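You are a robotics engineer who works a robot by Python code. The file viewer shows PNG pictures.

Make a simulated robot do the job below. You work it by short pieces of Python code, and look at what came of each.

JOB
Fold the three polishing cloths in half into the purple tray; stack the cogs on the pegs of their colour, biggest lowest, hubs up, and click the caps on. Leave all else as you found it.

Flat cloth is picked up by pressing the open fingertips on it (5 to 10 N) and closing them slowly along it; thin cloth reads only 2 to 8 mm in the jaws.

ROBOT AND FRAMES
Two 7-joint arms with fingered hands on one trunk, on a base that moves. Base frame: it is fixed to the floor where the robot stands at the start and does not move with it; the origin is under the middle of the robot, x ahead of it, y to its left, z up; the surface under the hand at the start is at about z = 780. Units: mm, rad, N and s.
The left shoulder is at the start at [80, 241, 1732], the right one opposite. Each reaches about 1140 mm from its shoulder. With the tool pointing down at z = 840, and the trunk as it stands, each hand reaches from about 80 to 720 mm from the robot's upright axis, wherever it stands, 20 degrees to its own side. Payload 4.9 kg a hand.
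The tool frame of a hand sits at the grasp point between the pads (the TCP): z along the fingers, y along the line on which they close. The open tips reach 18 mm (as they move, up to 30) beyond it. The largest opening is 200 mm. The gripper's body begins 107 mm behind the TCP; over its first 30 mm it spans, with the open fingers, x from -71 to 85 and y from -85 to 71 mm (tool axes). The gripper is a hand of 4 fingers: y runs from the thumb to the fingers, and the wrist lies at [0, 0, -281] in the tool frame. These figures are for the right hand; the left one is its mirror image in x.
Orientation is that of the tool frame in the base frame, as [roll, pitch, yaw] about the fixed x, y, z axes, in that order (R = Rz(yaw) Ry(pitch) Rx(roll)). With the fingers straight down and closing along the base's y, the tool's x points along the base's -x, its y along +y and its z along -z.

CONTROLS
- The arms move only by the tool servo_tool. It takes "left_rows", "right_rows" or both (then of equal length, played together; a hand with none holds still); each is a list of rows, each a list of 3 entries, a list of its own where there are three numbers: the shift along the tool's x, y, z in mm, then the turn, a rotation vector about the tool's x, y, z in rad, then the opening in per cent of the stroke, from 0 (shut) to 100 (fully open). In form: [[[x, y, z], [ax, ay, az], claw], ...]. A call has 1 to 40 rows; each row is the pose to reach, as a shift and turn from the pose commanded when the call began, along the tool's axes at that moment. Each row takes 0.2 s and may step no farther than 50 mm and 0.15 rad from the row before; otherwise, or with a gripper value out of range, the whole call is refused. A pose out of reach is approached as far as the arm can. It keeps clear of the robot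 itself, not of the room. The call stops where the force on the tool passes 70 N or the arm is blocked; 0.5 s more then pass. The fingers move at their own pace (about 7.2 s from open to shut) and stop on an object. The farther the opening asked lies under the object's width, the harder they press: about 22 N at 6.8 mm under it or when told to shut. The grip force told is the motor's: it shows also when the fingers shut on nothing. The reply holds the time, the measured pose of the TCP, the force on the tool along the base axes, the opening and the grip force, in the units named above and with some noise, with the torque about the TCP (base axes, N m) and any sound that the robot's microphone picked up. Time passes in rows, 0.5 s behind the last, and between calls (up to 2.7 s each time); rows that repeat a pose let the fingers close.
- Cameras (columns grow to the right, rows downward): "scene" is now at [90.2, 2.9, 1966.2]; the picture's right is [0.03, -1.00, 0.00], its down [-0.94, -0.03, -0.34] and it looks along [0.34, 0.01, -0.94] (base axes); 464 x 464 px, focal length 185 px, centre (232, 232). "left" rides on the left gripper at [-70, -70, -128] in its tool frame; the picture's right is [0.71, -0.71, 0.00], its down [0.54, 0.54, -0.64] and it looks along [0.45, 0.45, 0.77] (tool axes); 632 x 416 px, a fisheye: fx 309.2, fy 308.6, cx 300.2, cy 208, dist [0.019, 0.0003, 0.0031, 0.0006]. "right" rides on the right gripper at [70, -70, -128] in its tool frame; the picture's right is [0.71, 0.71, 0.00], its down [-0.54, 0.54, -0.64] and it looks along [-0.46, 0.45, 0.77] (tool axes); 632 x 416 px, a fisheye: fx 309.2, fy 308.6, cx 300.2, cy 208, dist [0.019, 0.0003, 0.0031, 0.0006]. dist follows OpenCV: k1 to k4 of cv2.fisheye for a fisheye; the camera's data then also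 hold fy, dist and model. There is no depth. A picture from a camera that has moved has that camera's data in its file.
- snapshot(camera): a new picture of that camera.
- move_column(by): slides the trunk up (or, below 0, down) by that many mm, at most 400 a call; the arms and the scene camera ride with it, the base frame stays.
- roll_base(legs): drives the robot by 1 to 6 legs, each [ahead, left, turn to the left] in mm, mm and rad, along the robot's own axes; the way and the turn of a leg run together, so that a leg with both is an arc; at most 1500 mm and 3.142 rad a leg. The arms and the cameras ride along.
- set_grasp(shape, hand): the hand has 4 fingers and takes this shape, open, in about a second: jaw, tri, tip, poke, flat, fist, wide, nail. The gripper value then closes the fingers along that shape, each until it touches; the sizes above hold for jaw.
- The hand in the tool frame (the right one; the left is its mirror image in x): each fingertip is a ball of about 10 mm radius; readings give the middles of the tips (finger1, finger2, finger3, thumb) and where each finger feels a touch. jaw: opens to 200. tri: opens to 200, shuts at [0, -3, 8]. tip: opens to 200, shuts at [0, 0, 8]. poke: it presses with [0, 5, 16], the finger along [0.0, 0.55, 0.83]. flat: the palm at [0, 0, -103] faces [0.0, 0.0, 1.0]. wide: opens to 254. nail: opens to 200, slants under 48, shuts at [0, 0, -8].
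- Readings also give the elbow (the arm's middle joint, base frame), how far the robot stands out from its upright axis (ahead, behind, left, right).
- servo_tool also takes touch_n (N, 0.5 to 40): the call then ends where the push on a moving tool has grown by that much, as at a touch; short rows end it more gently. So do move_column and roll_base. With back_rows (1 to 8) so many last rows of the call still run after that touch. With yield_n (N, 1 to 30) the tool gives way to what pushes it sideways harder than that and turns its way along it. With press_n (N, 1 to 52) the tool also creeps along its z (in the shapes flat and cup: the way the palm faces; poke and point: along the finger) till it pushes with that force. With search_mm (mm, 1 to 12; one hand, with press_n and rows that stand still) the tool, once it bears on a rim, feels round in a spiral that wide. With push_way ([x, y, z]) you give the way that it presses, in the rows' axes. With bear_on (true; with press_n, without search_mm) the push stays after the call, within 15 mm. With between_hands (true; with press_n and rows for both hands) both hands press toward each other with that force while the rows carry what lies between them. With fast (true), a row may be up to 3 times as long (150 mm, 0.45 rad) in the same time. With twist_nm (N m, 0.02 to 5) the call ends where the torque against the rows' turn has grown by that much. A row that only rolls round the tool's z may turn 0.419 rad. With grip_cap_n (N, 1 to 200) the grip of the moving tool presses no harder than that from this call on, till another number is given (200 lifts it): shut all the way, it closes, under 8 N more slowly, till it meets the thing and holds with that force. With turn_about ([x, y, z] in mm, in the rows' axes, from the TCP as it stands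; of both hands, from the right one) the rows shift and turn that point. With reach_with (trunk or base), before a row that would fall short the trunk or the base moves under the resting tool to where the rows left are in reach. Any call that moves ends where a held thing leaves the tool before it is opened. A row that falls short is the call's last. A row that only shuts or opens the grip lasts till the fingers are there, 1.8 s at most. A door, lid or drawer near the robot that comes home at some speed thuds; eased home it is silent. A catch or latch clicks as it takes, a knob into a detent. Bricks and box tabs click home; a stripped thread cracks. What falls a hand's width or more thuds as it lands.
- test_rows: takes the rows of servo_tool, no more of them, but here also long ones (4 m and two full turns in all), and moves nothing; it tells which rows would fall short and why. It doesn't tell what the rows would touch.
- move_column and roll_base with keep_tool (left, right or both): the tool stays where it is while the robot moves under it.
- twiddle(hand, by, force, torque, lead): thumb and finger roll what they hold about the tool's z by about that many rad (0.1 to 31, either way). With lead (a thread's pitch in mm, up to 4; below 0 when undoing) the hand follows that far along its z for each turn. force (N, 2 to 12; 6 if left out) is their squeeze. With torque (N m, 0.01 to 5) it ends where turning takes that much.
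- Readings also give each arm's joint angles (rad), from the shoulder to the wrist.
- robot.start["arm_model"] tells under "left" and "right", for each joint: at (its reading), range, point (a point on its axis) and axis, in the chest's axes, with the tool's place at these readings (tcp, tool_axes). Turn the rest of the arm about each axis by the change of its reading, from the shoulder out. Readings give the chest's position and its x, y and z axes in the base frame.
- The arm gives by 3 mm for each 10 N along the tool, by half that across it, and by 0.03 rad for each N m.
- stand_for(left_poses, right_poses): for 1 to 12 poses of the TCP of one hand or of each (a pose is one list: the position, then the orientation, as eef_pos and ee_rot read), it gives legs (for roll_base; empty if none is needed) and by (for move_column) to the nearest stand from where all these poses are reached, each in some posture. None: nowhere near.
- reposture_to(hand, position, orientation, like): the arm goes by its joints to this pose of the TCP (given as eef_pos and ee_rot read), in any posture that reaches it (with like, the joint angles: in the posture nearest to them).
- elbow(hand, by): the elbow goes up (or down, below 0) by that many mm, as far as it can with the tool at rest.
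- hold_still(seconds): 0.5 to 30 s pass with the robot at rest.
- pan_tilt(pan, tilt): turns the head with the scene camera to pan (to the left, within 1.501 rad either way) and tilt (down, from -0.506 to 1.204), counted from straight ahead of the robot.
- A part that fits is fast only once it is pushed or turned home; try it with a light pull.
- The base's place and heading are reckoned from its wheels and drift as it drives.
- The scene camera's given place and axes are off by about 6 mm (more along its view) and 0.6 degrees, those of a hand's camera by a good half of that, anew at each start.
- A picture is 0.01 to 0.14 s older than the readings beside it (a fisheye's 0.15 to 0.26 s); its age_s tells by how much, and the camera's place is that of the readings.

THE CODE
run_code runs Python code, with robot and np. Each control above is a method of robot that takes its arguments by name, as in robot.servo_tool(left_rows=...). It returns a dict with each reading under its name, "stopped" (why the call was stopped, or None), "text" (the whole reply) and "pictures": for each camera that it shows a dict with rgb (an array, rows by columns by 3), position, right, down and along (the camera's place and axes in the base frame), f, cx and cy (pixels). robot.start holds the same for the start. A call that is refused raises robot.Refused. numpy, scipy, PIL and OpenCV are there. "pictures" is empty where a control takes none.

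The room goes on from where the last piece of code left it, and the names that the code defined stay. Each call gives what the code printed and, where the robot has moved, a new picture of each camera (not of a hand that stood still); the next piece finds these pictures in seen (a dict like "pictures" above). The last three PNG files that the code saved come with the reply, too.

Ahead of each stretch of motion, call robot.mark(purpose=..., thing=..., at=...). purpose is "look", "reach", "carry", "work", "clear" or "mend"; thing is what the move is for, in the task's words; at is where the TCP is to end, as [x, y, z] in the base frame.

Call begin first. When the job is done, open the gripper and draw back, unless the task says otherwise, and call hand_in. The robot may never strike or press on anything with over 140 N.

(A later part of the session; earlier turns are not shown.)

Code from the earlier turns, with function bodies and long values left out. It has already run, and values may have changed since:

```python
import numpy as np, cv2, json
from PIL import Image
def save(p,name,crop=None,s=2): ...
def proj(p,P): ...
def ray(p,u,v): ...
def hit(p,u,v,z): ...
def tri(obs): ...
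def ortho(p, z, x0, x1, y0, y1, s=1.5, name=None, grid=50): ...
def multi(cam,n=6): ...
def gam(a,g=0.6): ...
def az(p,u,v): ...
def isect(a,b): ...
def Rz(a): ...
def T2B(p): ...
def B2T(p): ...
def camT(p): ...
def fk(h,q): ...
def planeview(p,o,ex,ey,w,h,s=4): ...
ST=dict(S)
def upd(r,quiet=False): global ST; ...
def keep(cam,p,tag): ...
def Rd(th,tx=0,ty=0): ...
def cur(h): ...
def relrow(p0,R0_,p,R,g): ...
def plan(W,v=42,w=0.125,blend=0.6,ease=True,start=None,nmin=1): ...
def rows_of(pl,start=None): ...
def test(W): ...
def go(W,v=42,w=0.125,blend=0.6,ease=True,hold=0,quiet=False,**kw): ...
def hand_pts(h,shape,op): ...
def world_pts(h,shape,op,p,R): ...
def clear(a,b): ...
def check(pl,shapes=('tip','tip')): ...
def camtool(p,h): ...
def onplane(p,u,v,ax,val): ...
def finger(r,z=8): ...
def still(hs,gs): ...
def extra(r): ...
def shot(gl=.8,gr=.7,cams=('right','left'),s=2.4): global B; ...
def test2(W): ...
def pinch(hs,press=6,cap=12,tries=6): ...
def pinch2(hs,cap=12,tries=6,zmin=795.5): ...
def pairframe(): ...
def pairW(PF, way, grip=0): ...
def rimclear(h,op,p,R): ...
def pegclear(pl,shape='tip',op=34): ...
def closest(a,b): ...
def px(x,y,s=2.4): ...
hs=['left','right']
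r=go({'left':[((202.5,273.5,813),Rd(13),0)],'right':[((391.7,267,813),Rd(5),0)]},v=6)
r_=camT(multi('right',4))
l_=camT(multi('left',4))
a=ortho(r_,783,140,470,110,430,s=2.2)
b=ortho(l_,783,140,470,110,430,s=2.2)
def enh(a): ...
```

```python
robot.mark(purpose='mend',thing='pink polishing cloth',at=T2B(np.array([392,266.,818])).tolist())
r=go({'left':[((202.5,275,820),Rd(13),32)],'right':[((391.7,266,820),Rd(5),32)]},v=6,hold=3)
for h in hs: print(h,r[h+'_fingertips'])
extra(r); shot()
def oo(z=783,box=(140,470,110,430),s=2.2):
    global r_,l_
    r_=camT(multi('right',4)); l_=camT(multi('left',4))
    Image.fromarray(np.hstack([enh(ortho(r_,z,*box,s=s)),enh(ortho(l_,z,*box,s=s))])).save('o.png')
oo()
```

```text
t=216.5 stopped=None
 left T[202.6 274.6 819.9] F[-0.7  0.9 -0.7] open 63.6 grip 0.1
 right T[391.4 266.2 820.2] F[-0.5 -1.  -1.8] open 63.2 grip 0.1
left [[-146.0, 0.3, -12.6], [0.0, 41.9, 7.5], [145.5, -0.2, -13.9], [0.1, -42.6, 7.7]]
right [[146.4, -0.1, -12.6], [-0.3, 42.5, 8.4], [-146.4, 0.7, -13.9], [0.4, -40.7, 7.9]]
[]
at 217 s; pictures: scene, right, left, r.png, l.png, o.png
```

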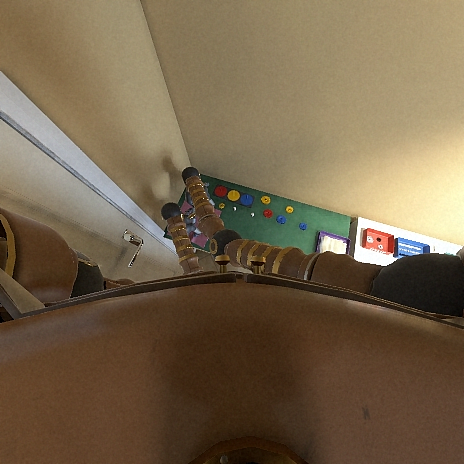

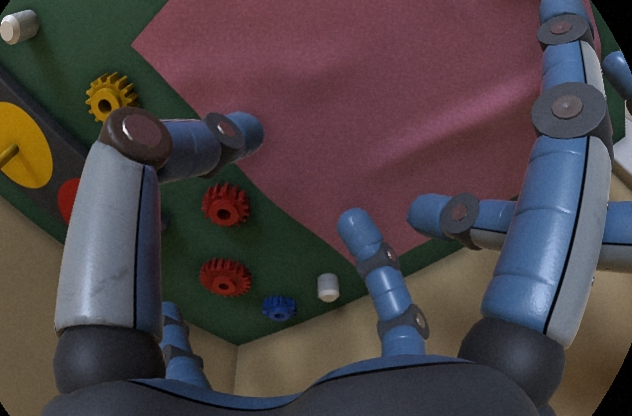

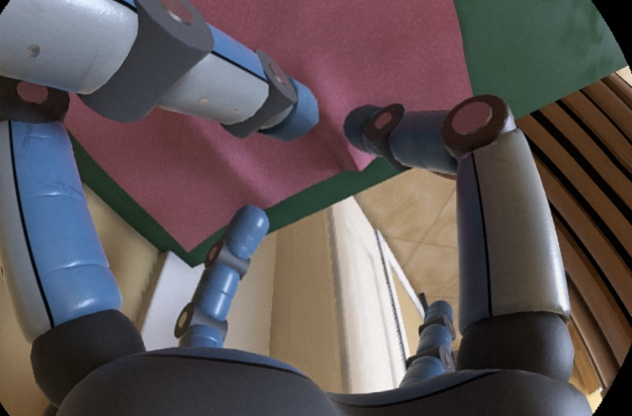

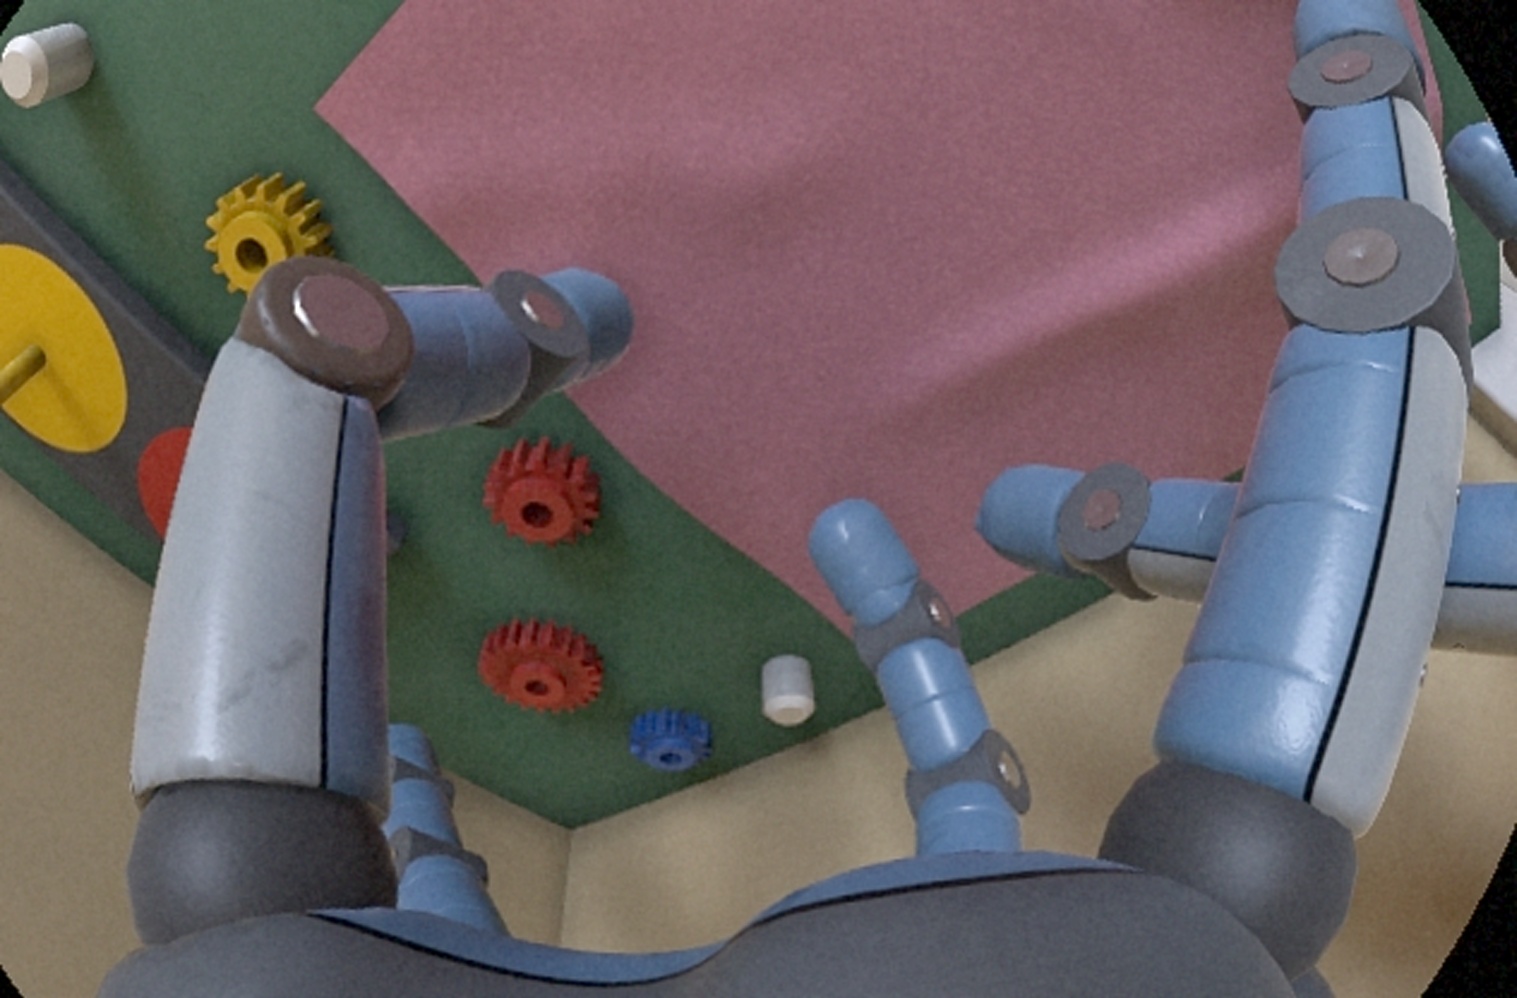

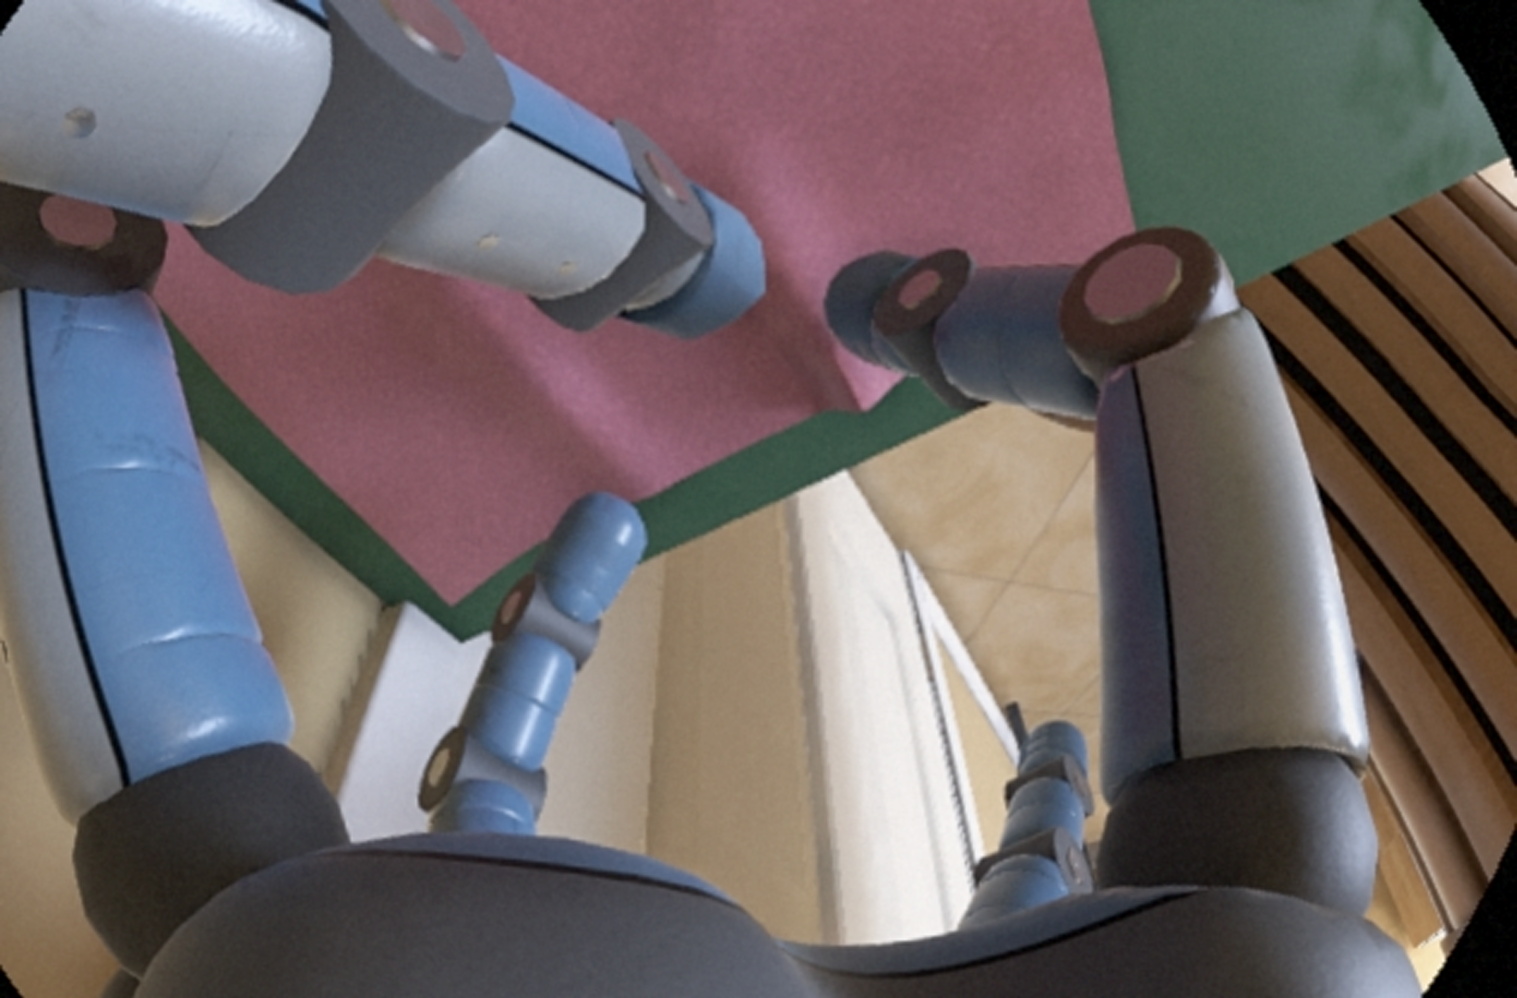

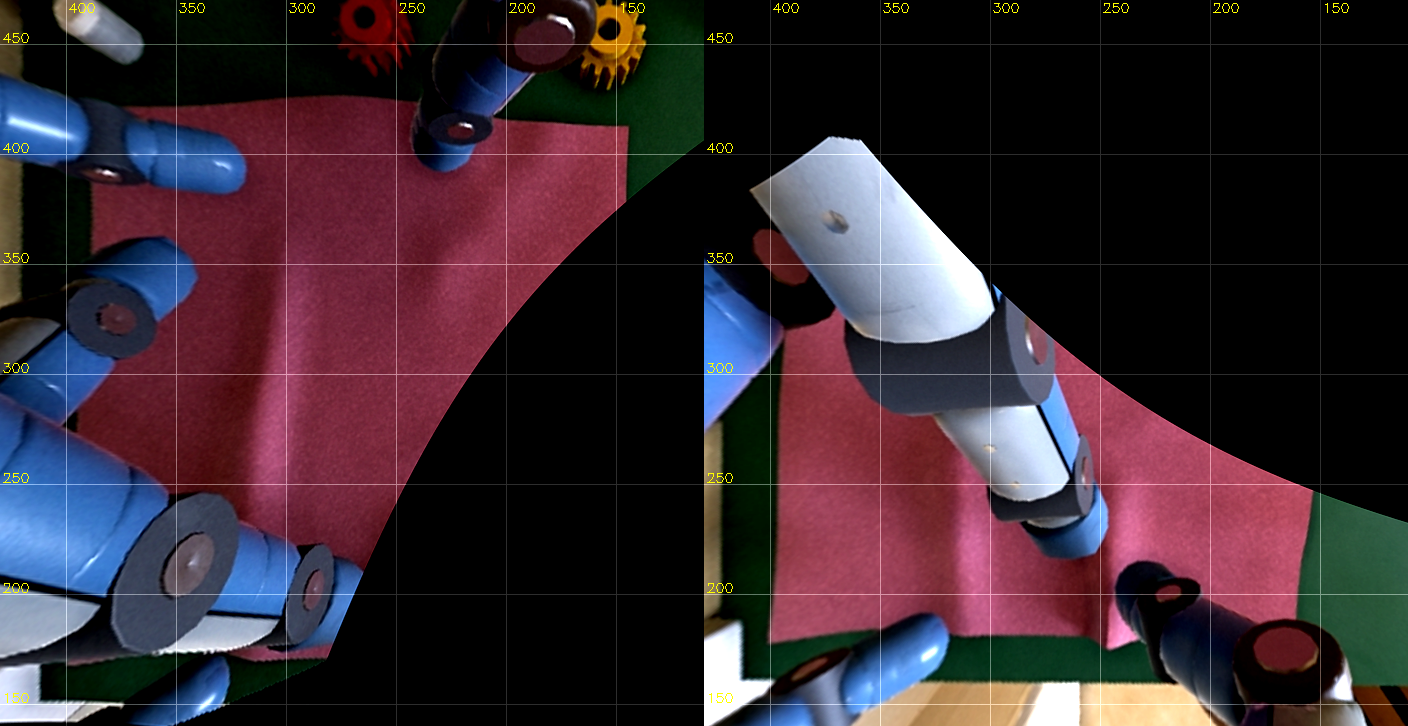

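```python
robot.mark(purpose='mend',thing='pink polishing cloth',at=T2B(np.array([392,267.,799])).tolist())
r=go({'left':[((208,274,803.5),Rd(13),32)],'right':[((391.5,267,803.5),Rd(5),32)]},v=9,quiet=True)
r=upd(robot.servo_tool(**still(hs,[32]*7),press_n=8)); extra(r)
r=upd(robot.servo_tool(**{h+'_rows':[[[0,0,d],[0,0,0],g] for d,g in((0.7,28),(1.2,24),(1.5,20),(1.5,16))] for h in hs},grip_cap_n=12))
for h in hs: print(h,r[h+'_fingertips'],r.get(h+'_touch'))
extra(r); shot(); oo()
```

```text
t=219.5 stopped=None
 left T[207.8 274.2 800.2] F[-0.2 -0.8  8.6] open 62.9 grip 0.0
 right T[392.1 267.3 799.7] F[-3.4 -0.9  8.9] open 63.9 grip 0.3
[]
t=221.1 stopped=stopped in row 1 (left hand): the held thing left the tool; the commanded pose is now the measured one
 left T[207.8 277.  801. ] F[-1.8  2.   5.8] open 53.7 grip 0.1
 right T[391.7 267.7 799.5] F[ 0.7 -0.2  1.8] open 57.5 grip 0.0
left [[-146.0, 0.3, -12.6], [-0.3, 37.8, 8.7], [146.5, -0.3, -13.2], [0.2, -39.0, 8.8]] None
right [[146.4, -0.1, -12.6], [0.4, 38.6, 8.0], [-146.4, 0.7, -13.9], [-1.2, -38.5, 7.8]] None
[]
at 221 s; pictures: scene, right, left, r.png, l.png, o.png
```

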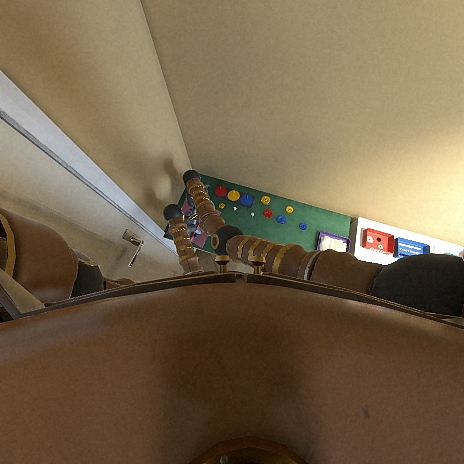

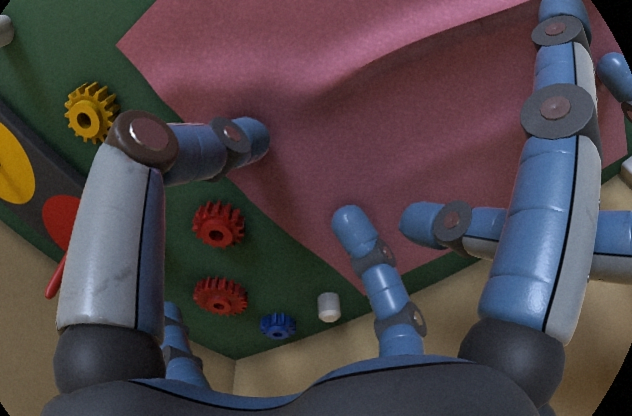

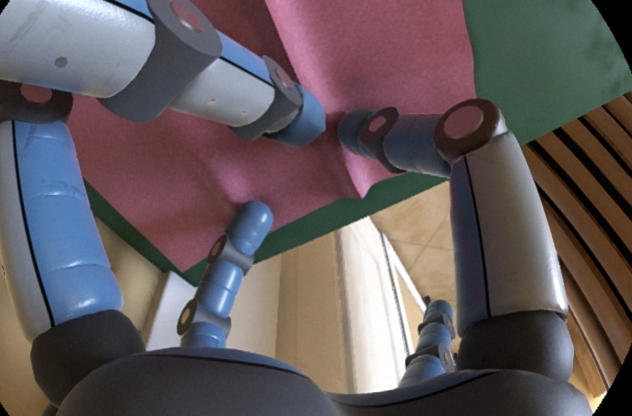

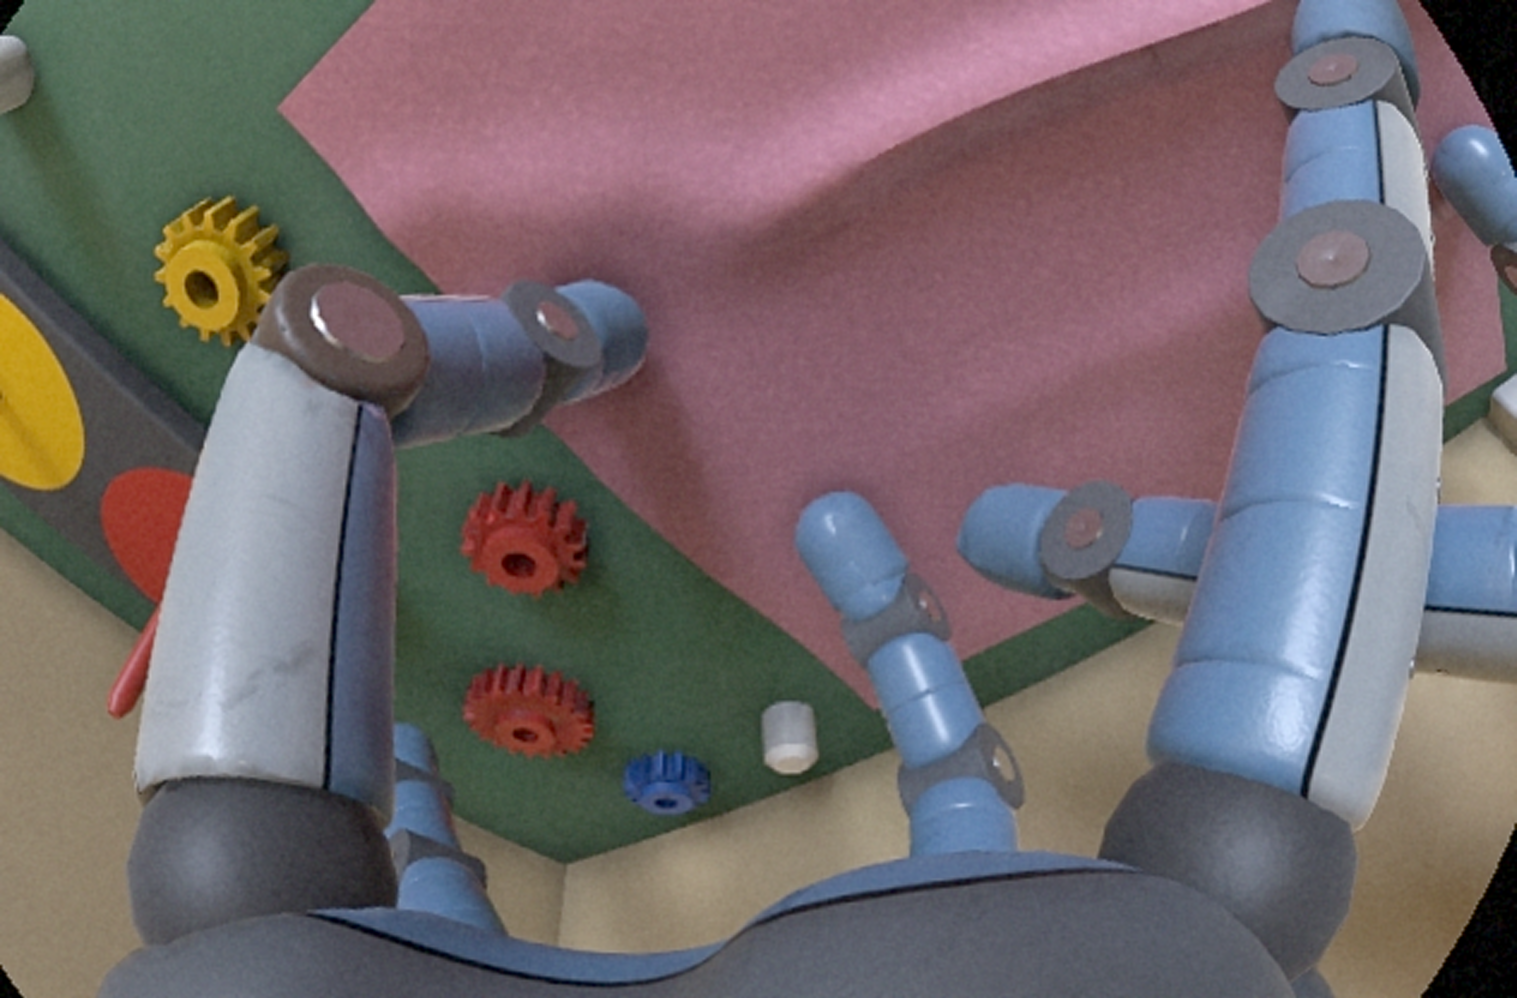

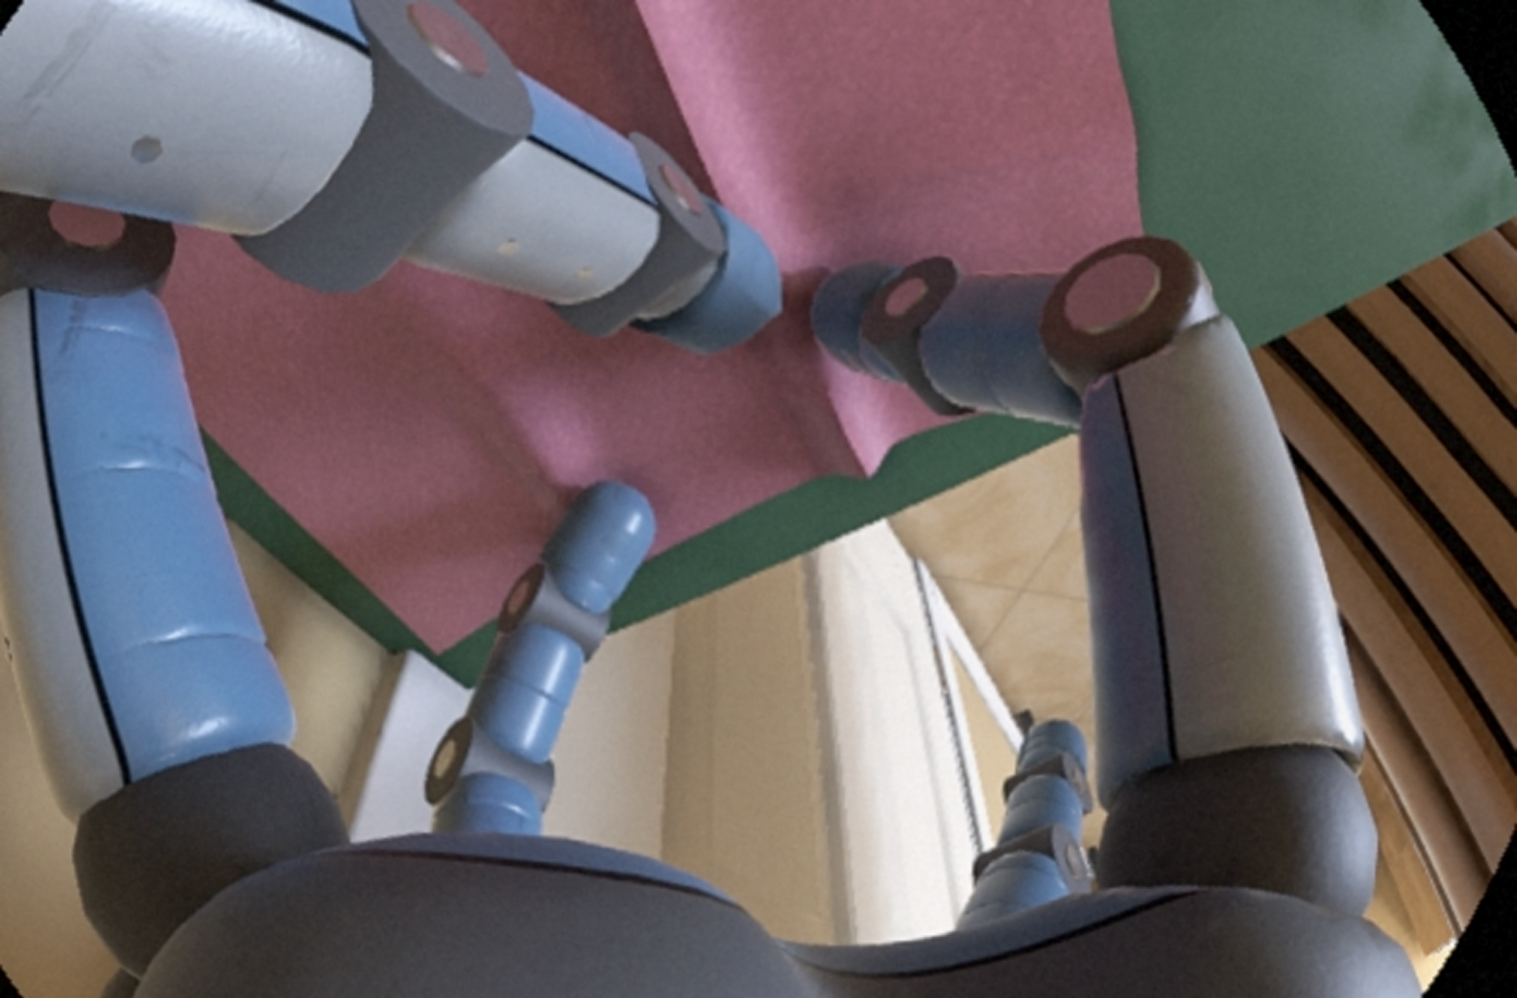

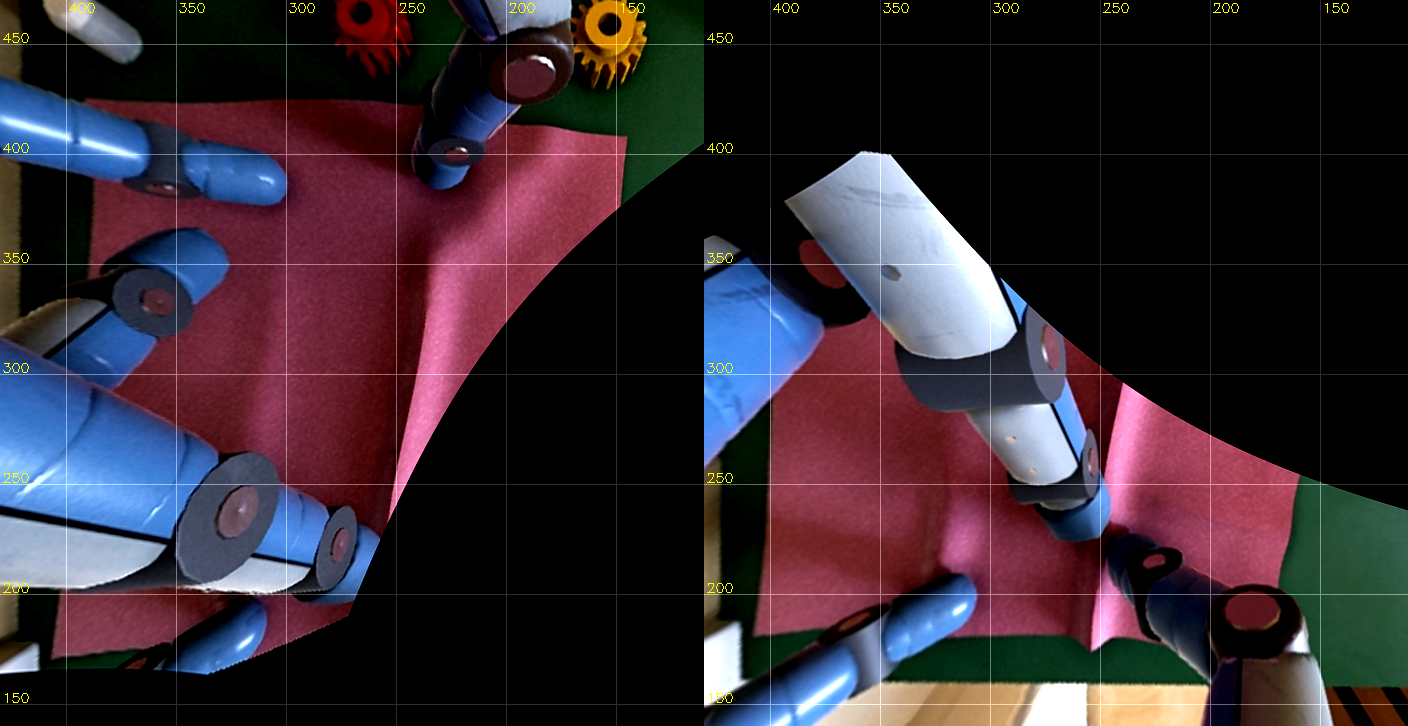

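```python
def closestep(hs,g,F=8,zmin=795,n=3):
    kw={}
    for h in hs:
        z=cur(h)[0][2]; d=float(np.clip((F-ST[h+'_ft_force'][2])*0.3+(1.7 if ST['stopped'] else 0.5),0,max(0,z-zmin)))
        kw[h+'_rows']=[[[0,0,d],[0,0,0],None]]*n
        g0=ST[h+'_opening']/2
        kw[h+'_rows']=[[[0,0,d],[0,0,0],float(round(g0,1))]]+[[[0,0,d],[0,0,0],float(g)]]*(n-1)
    r=upd(robot.servo_tool(**kw,grip_cap_n=12))
    for h in hs: print(h,r[h+'_fingertips'][1::2],r.get(h+'_touch'))
    return r
r=closestep(hs,12)
extra(r); shot(); oo()
```

```text
t=222.6 stopped=stopped in row 2 (left hand): the held thing left the tool; the commanded pose is now the measured one
 left T[207.7 276.2 797.2] F[1.3 0.3 3.6] open 28.2 grip 6.2
 right T[391.7 267.2 794.9] F[ 0.3  0.1 -0.5] open 34.3 grip 11.8
left [[0.0, 18.3, 4.6], [0.1, -19.2, 5.2]] [None, None, None, [4.9, -19.3, 17.4]]
right [[0.0, 13.1, 0.3], [-0.1, -17.0, 3.4]] None
['left_touch: [-, -, -, [4.9, -19.3, 17.4]]']
at 224 s; pictures: scene, right, left, r.png, l.png, o.png
```

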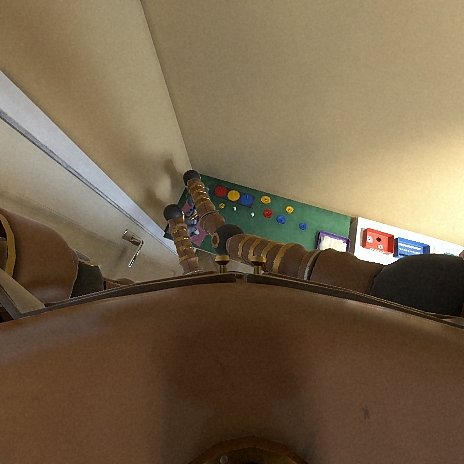

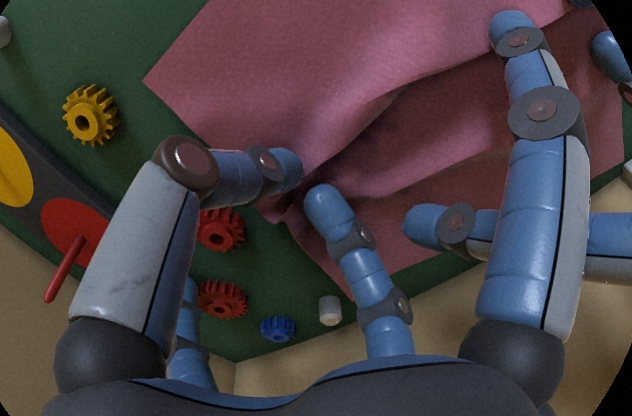

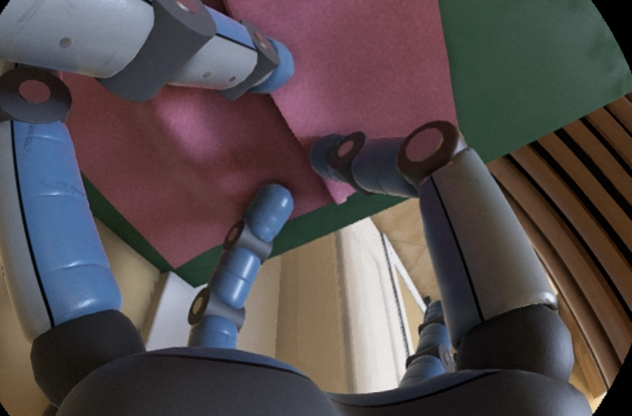

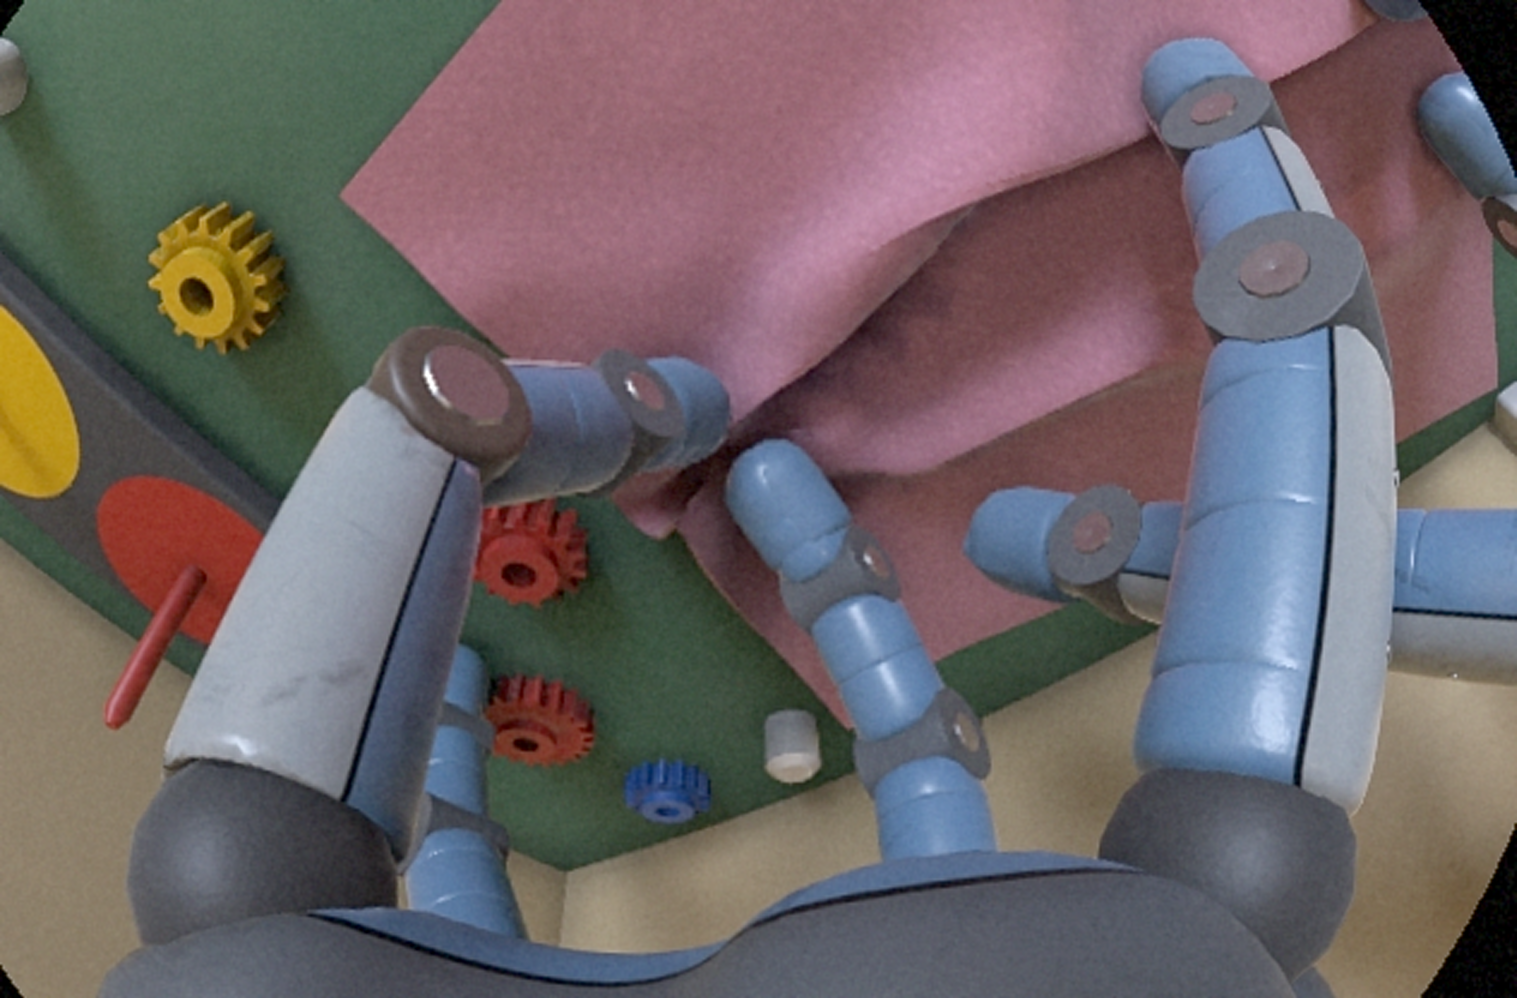

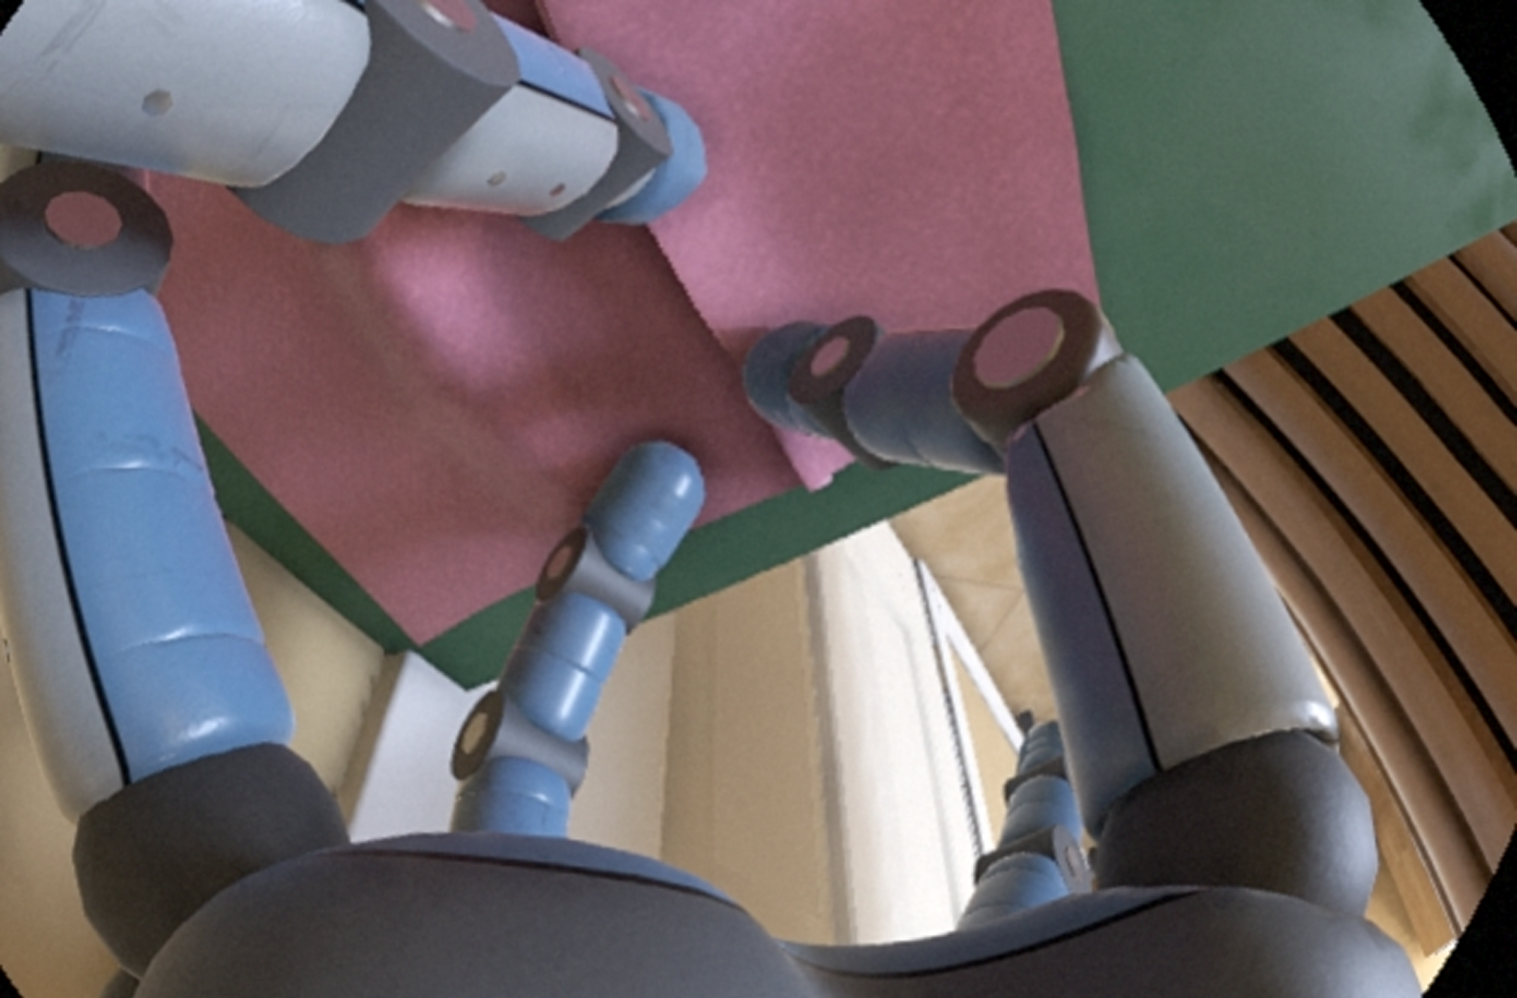

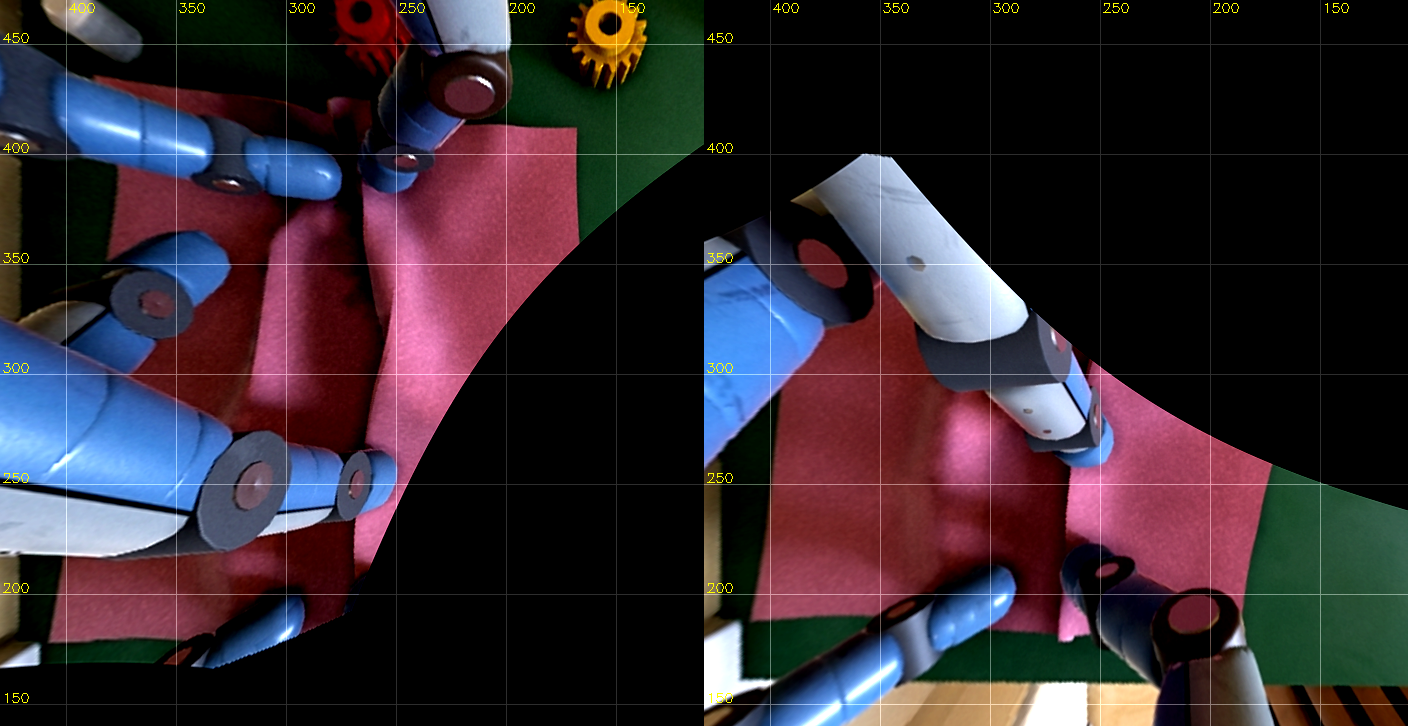

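```python
r=upd(robot.hold_still(seconds=0.5)) if False else None
print(ST['text'])
R_=multi('right',8); L_=multi('left',8)
save(gam(R_['rgb'],.6),'r.png',(220,110,420,310),6)
save(gam(L_['rgb'],.7),'l.png',(220,80,440,280),6)
r_=camT(R_); l_=camT(L_)
for n,(c,x,y) in dict(FR=(r_,341,197),FL=(r_,852,730),NL=(l_,420,647),nose=(l_,812,490),Re=(l_,1100,305)).items(): print(n,hit(c,*px(x,y),782.5).round(1))
```

```text
time_s: 222.6
left_eef_pos: [121.7, 323.5, 797.2]
left_ee_rot: [3.136, 0.007, -2.634]
left_ft_force: [1.2, 0.7, 3.6]
left_ft_torque: [-0.05, 0.13, -0.06]
left_opening: 28.2
left_gripper_force: 6.2
left_shape: tip
left_fingertips: [[-143.8, 0.3, -12.6], [0.0, 18.3, 4.6], [144.4, -0.7, -12.5], [0.1, -19.2, 5.2]]
left_touch: [-, -, -, [4.9, -19.3, 17.4]]
left_joint angles: [1.058, -0.382, -0.681, 1.859, -0.239, -1.545, 1.093]
left_elbow: [-117.0, -19.0, 1126.0]
right_eef_pos: [300.8, 366.6, 794.9]
right_ee_rot: [-3.138, -0.005, -2.766]
right_ft_force: [0.3, 0.2, -0.5]
right_ft_torque: [-0.25, 0.18, -0.16]
right_opening: 34.3
right_gripper_force: 11.8
right_shape: tip
right_fingertips: [[130.8, 0.6, -1.7], [0.0, 13.1, 0.3], [-129.1, -0.5, -1.4], [-0.1, -17.0, 3.4]]
right_joint angles: [-1.089, 0.726, 1.007, 0.759, -0.627, -1.271, -0.937]
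right_elbow: [116.0, 27.0, 1233.0]
left joints allow a turn about the tool's z of: [4.363, -1.745]
right joints allow a turn about the tool's z of: [4.014, -2.269]
trunk travel left (down, up): [-570.0, 270.0]
robot x, y, heading: [-84.9, -129.6, 0.579]
stands out: [740.0, 300.0, 350.0, 350.0]
chest position: [-85.1, -125.6, 1552.5]
chest axes: [[0.839, 0.5441, -0.0025], [-0.5441, 0.839, -0.0014], [0.0013, 0.0025, 1.0]]
head pan, tilt: [0.031, 1.22]
stopped in row 2 (left hand): the held thing left the tool; the commanded pose is now the measured one
FR [412.5 168.5 782.5]
FL [437.2 393.7 782.5]
NL [186.9 409.9 782.5]
nose [178.6 268.6 782.5]
Re [191.5 185.5 782.5]
at 224 s; pictures: r.png, l.png
```

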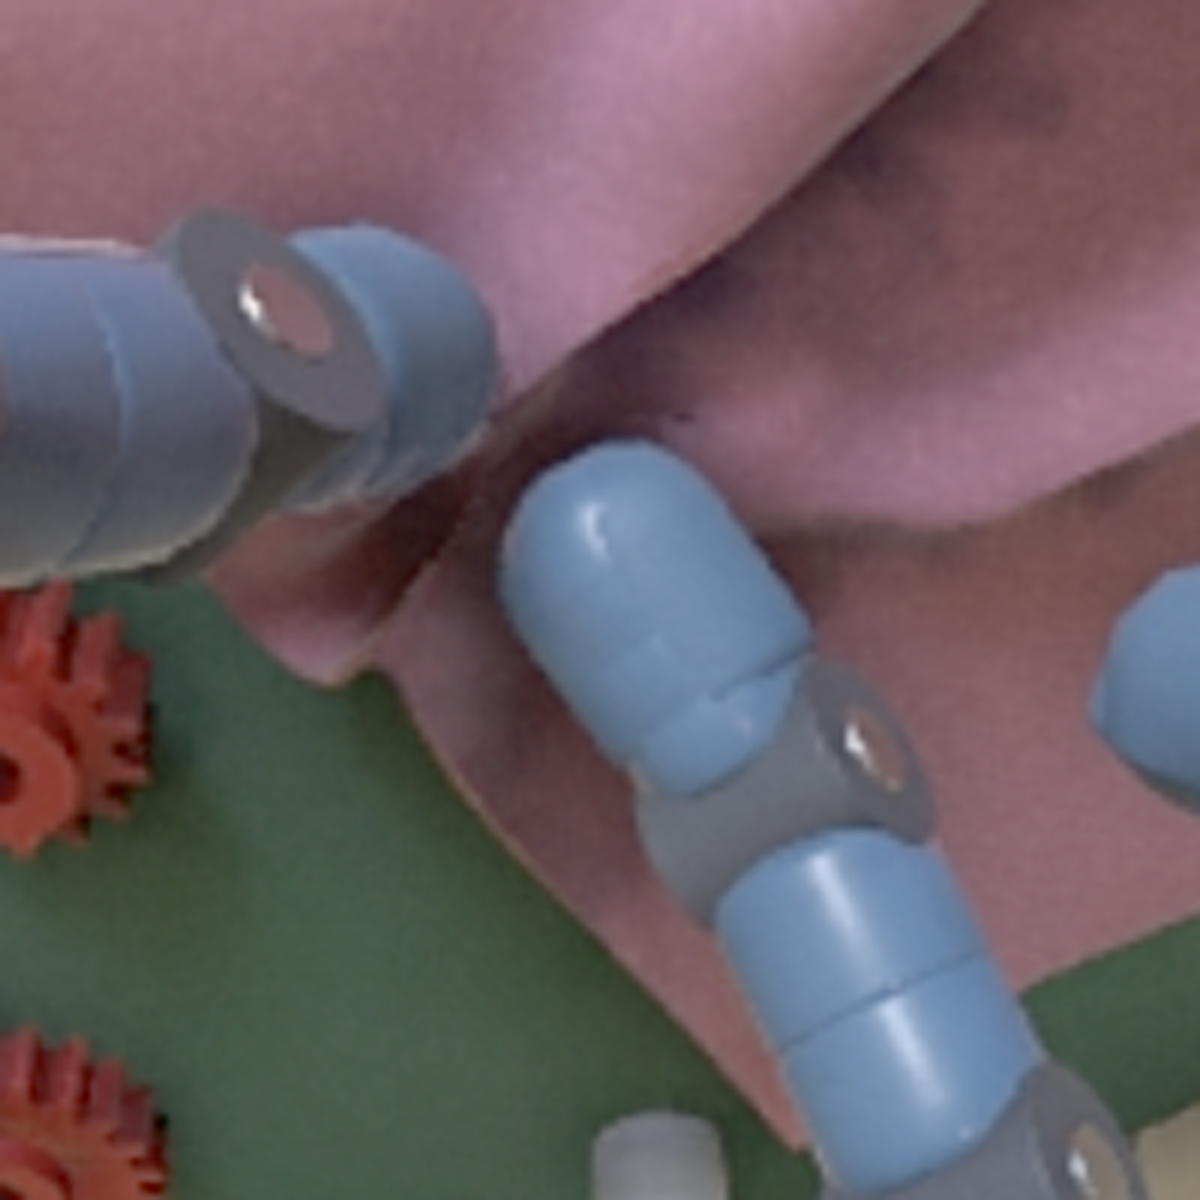

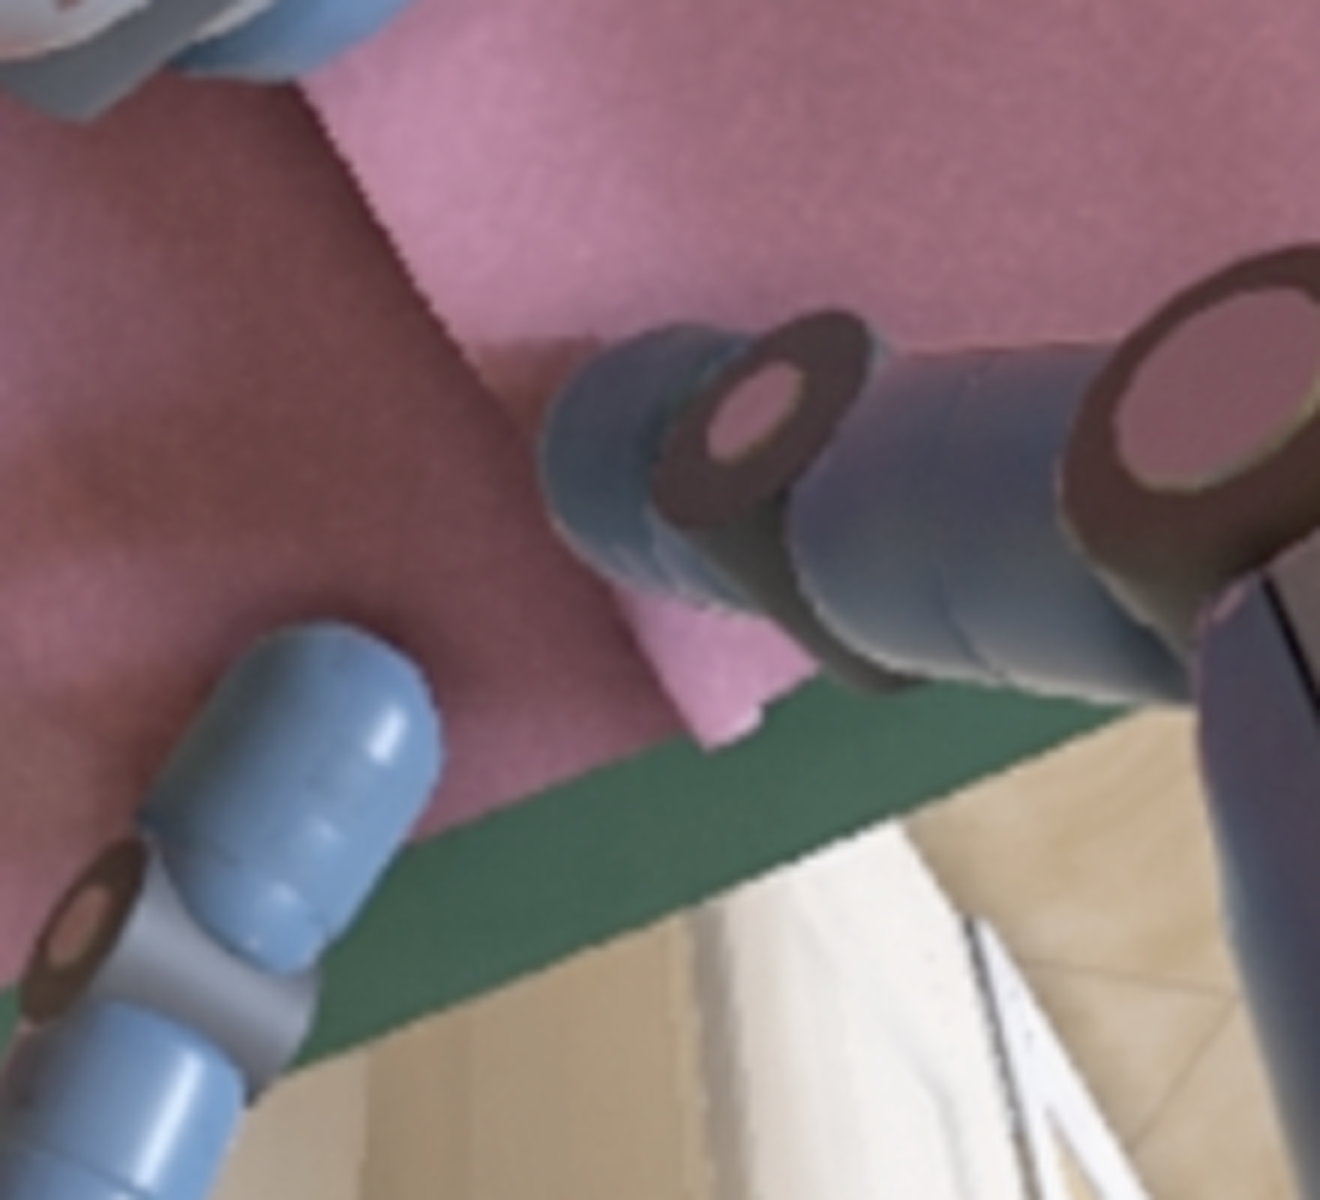

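```python
robot.mark(purpose='work',thing='pink polishing cloth',at=T2B(np.array([392,267.,796])).tolist())
r=upd(robot.servo_tool(right_rows=[[[0,0,0],[0,0,0],0.]]*3,grip_cap_n=12))
print(r['right_fingertips']); extra(r)
for i in range(3):
    if not r['stopped'] and r['right_gripper_force']>5 and r['right_opening']<20: break
    z=cur('right')[0][2]; d=float(np.clip((7-r['right_ft_force'][2])*0.3+(1.5 if r['stopped'] else 0),-2,max(0,z-795.5)))
    r=upd(robot.servo_tool(right_rows=[[[0,0,d],[0,0,0],0.]]*3,grip_cap_n=12))
    print(r['right_fingertips']); extra(r)
shot(); R_=multi('right',6); save(gam(R_['rgb'],.6),'z.png',(220,110,420,310),5)
```

```text
t=225.6 stopped=None
 left T[207.7 277.2 800.2] F[-1.8  2.3  8.2] open 24.1 grip 0.0
 right T[392.3 266.6 795.5] F[-0.5 -0.7  1.8] open 16.3 grip 11.9
[[127.9, -0.6, 0.0], [0.0, 7.7, 2.1], [-117.0, 0.0, 5.5], [0.6, -10.0, 4.7]]
[]
at 226 s; pictures: scene, right, r.png, l.png, z.png
```

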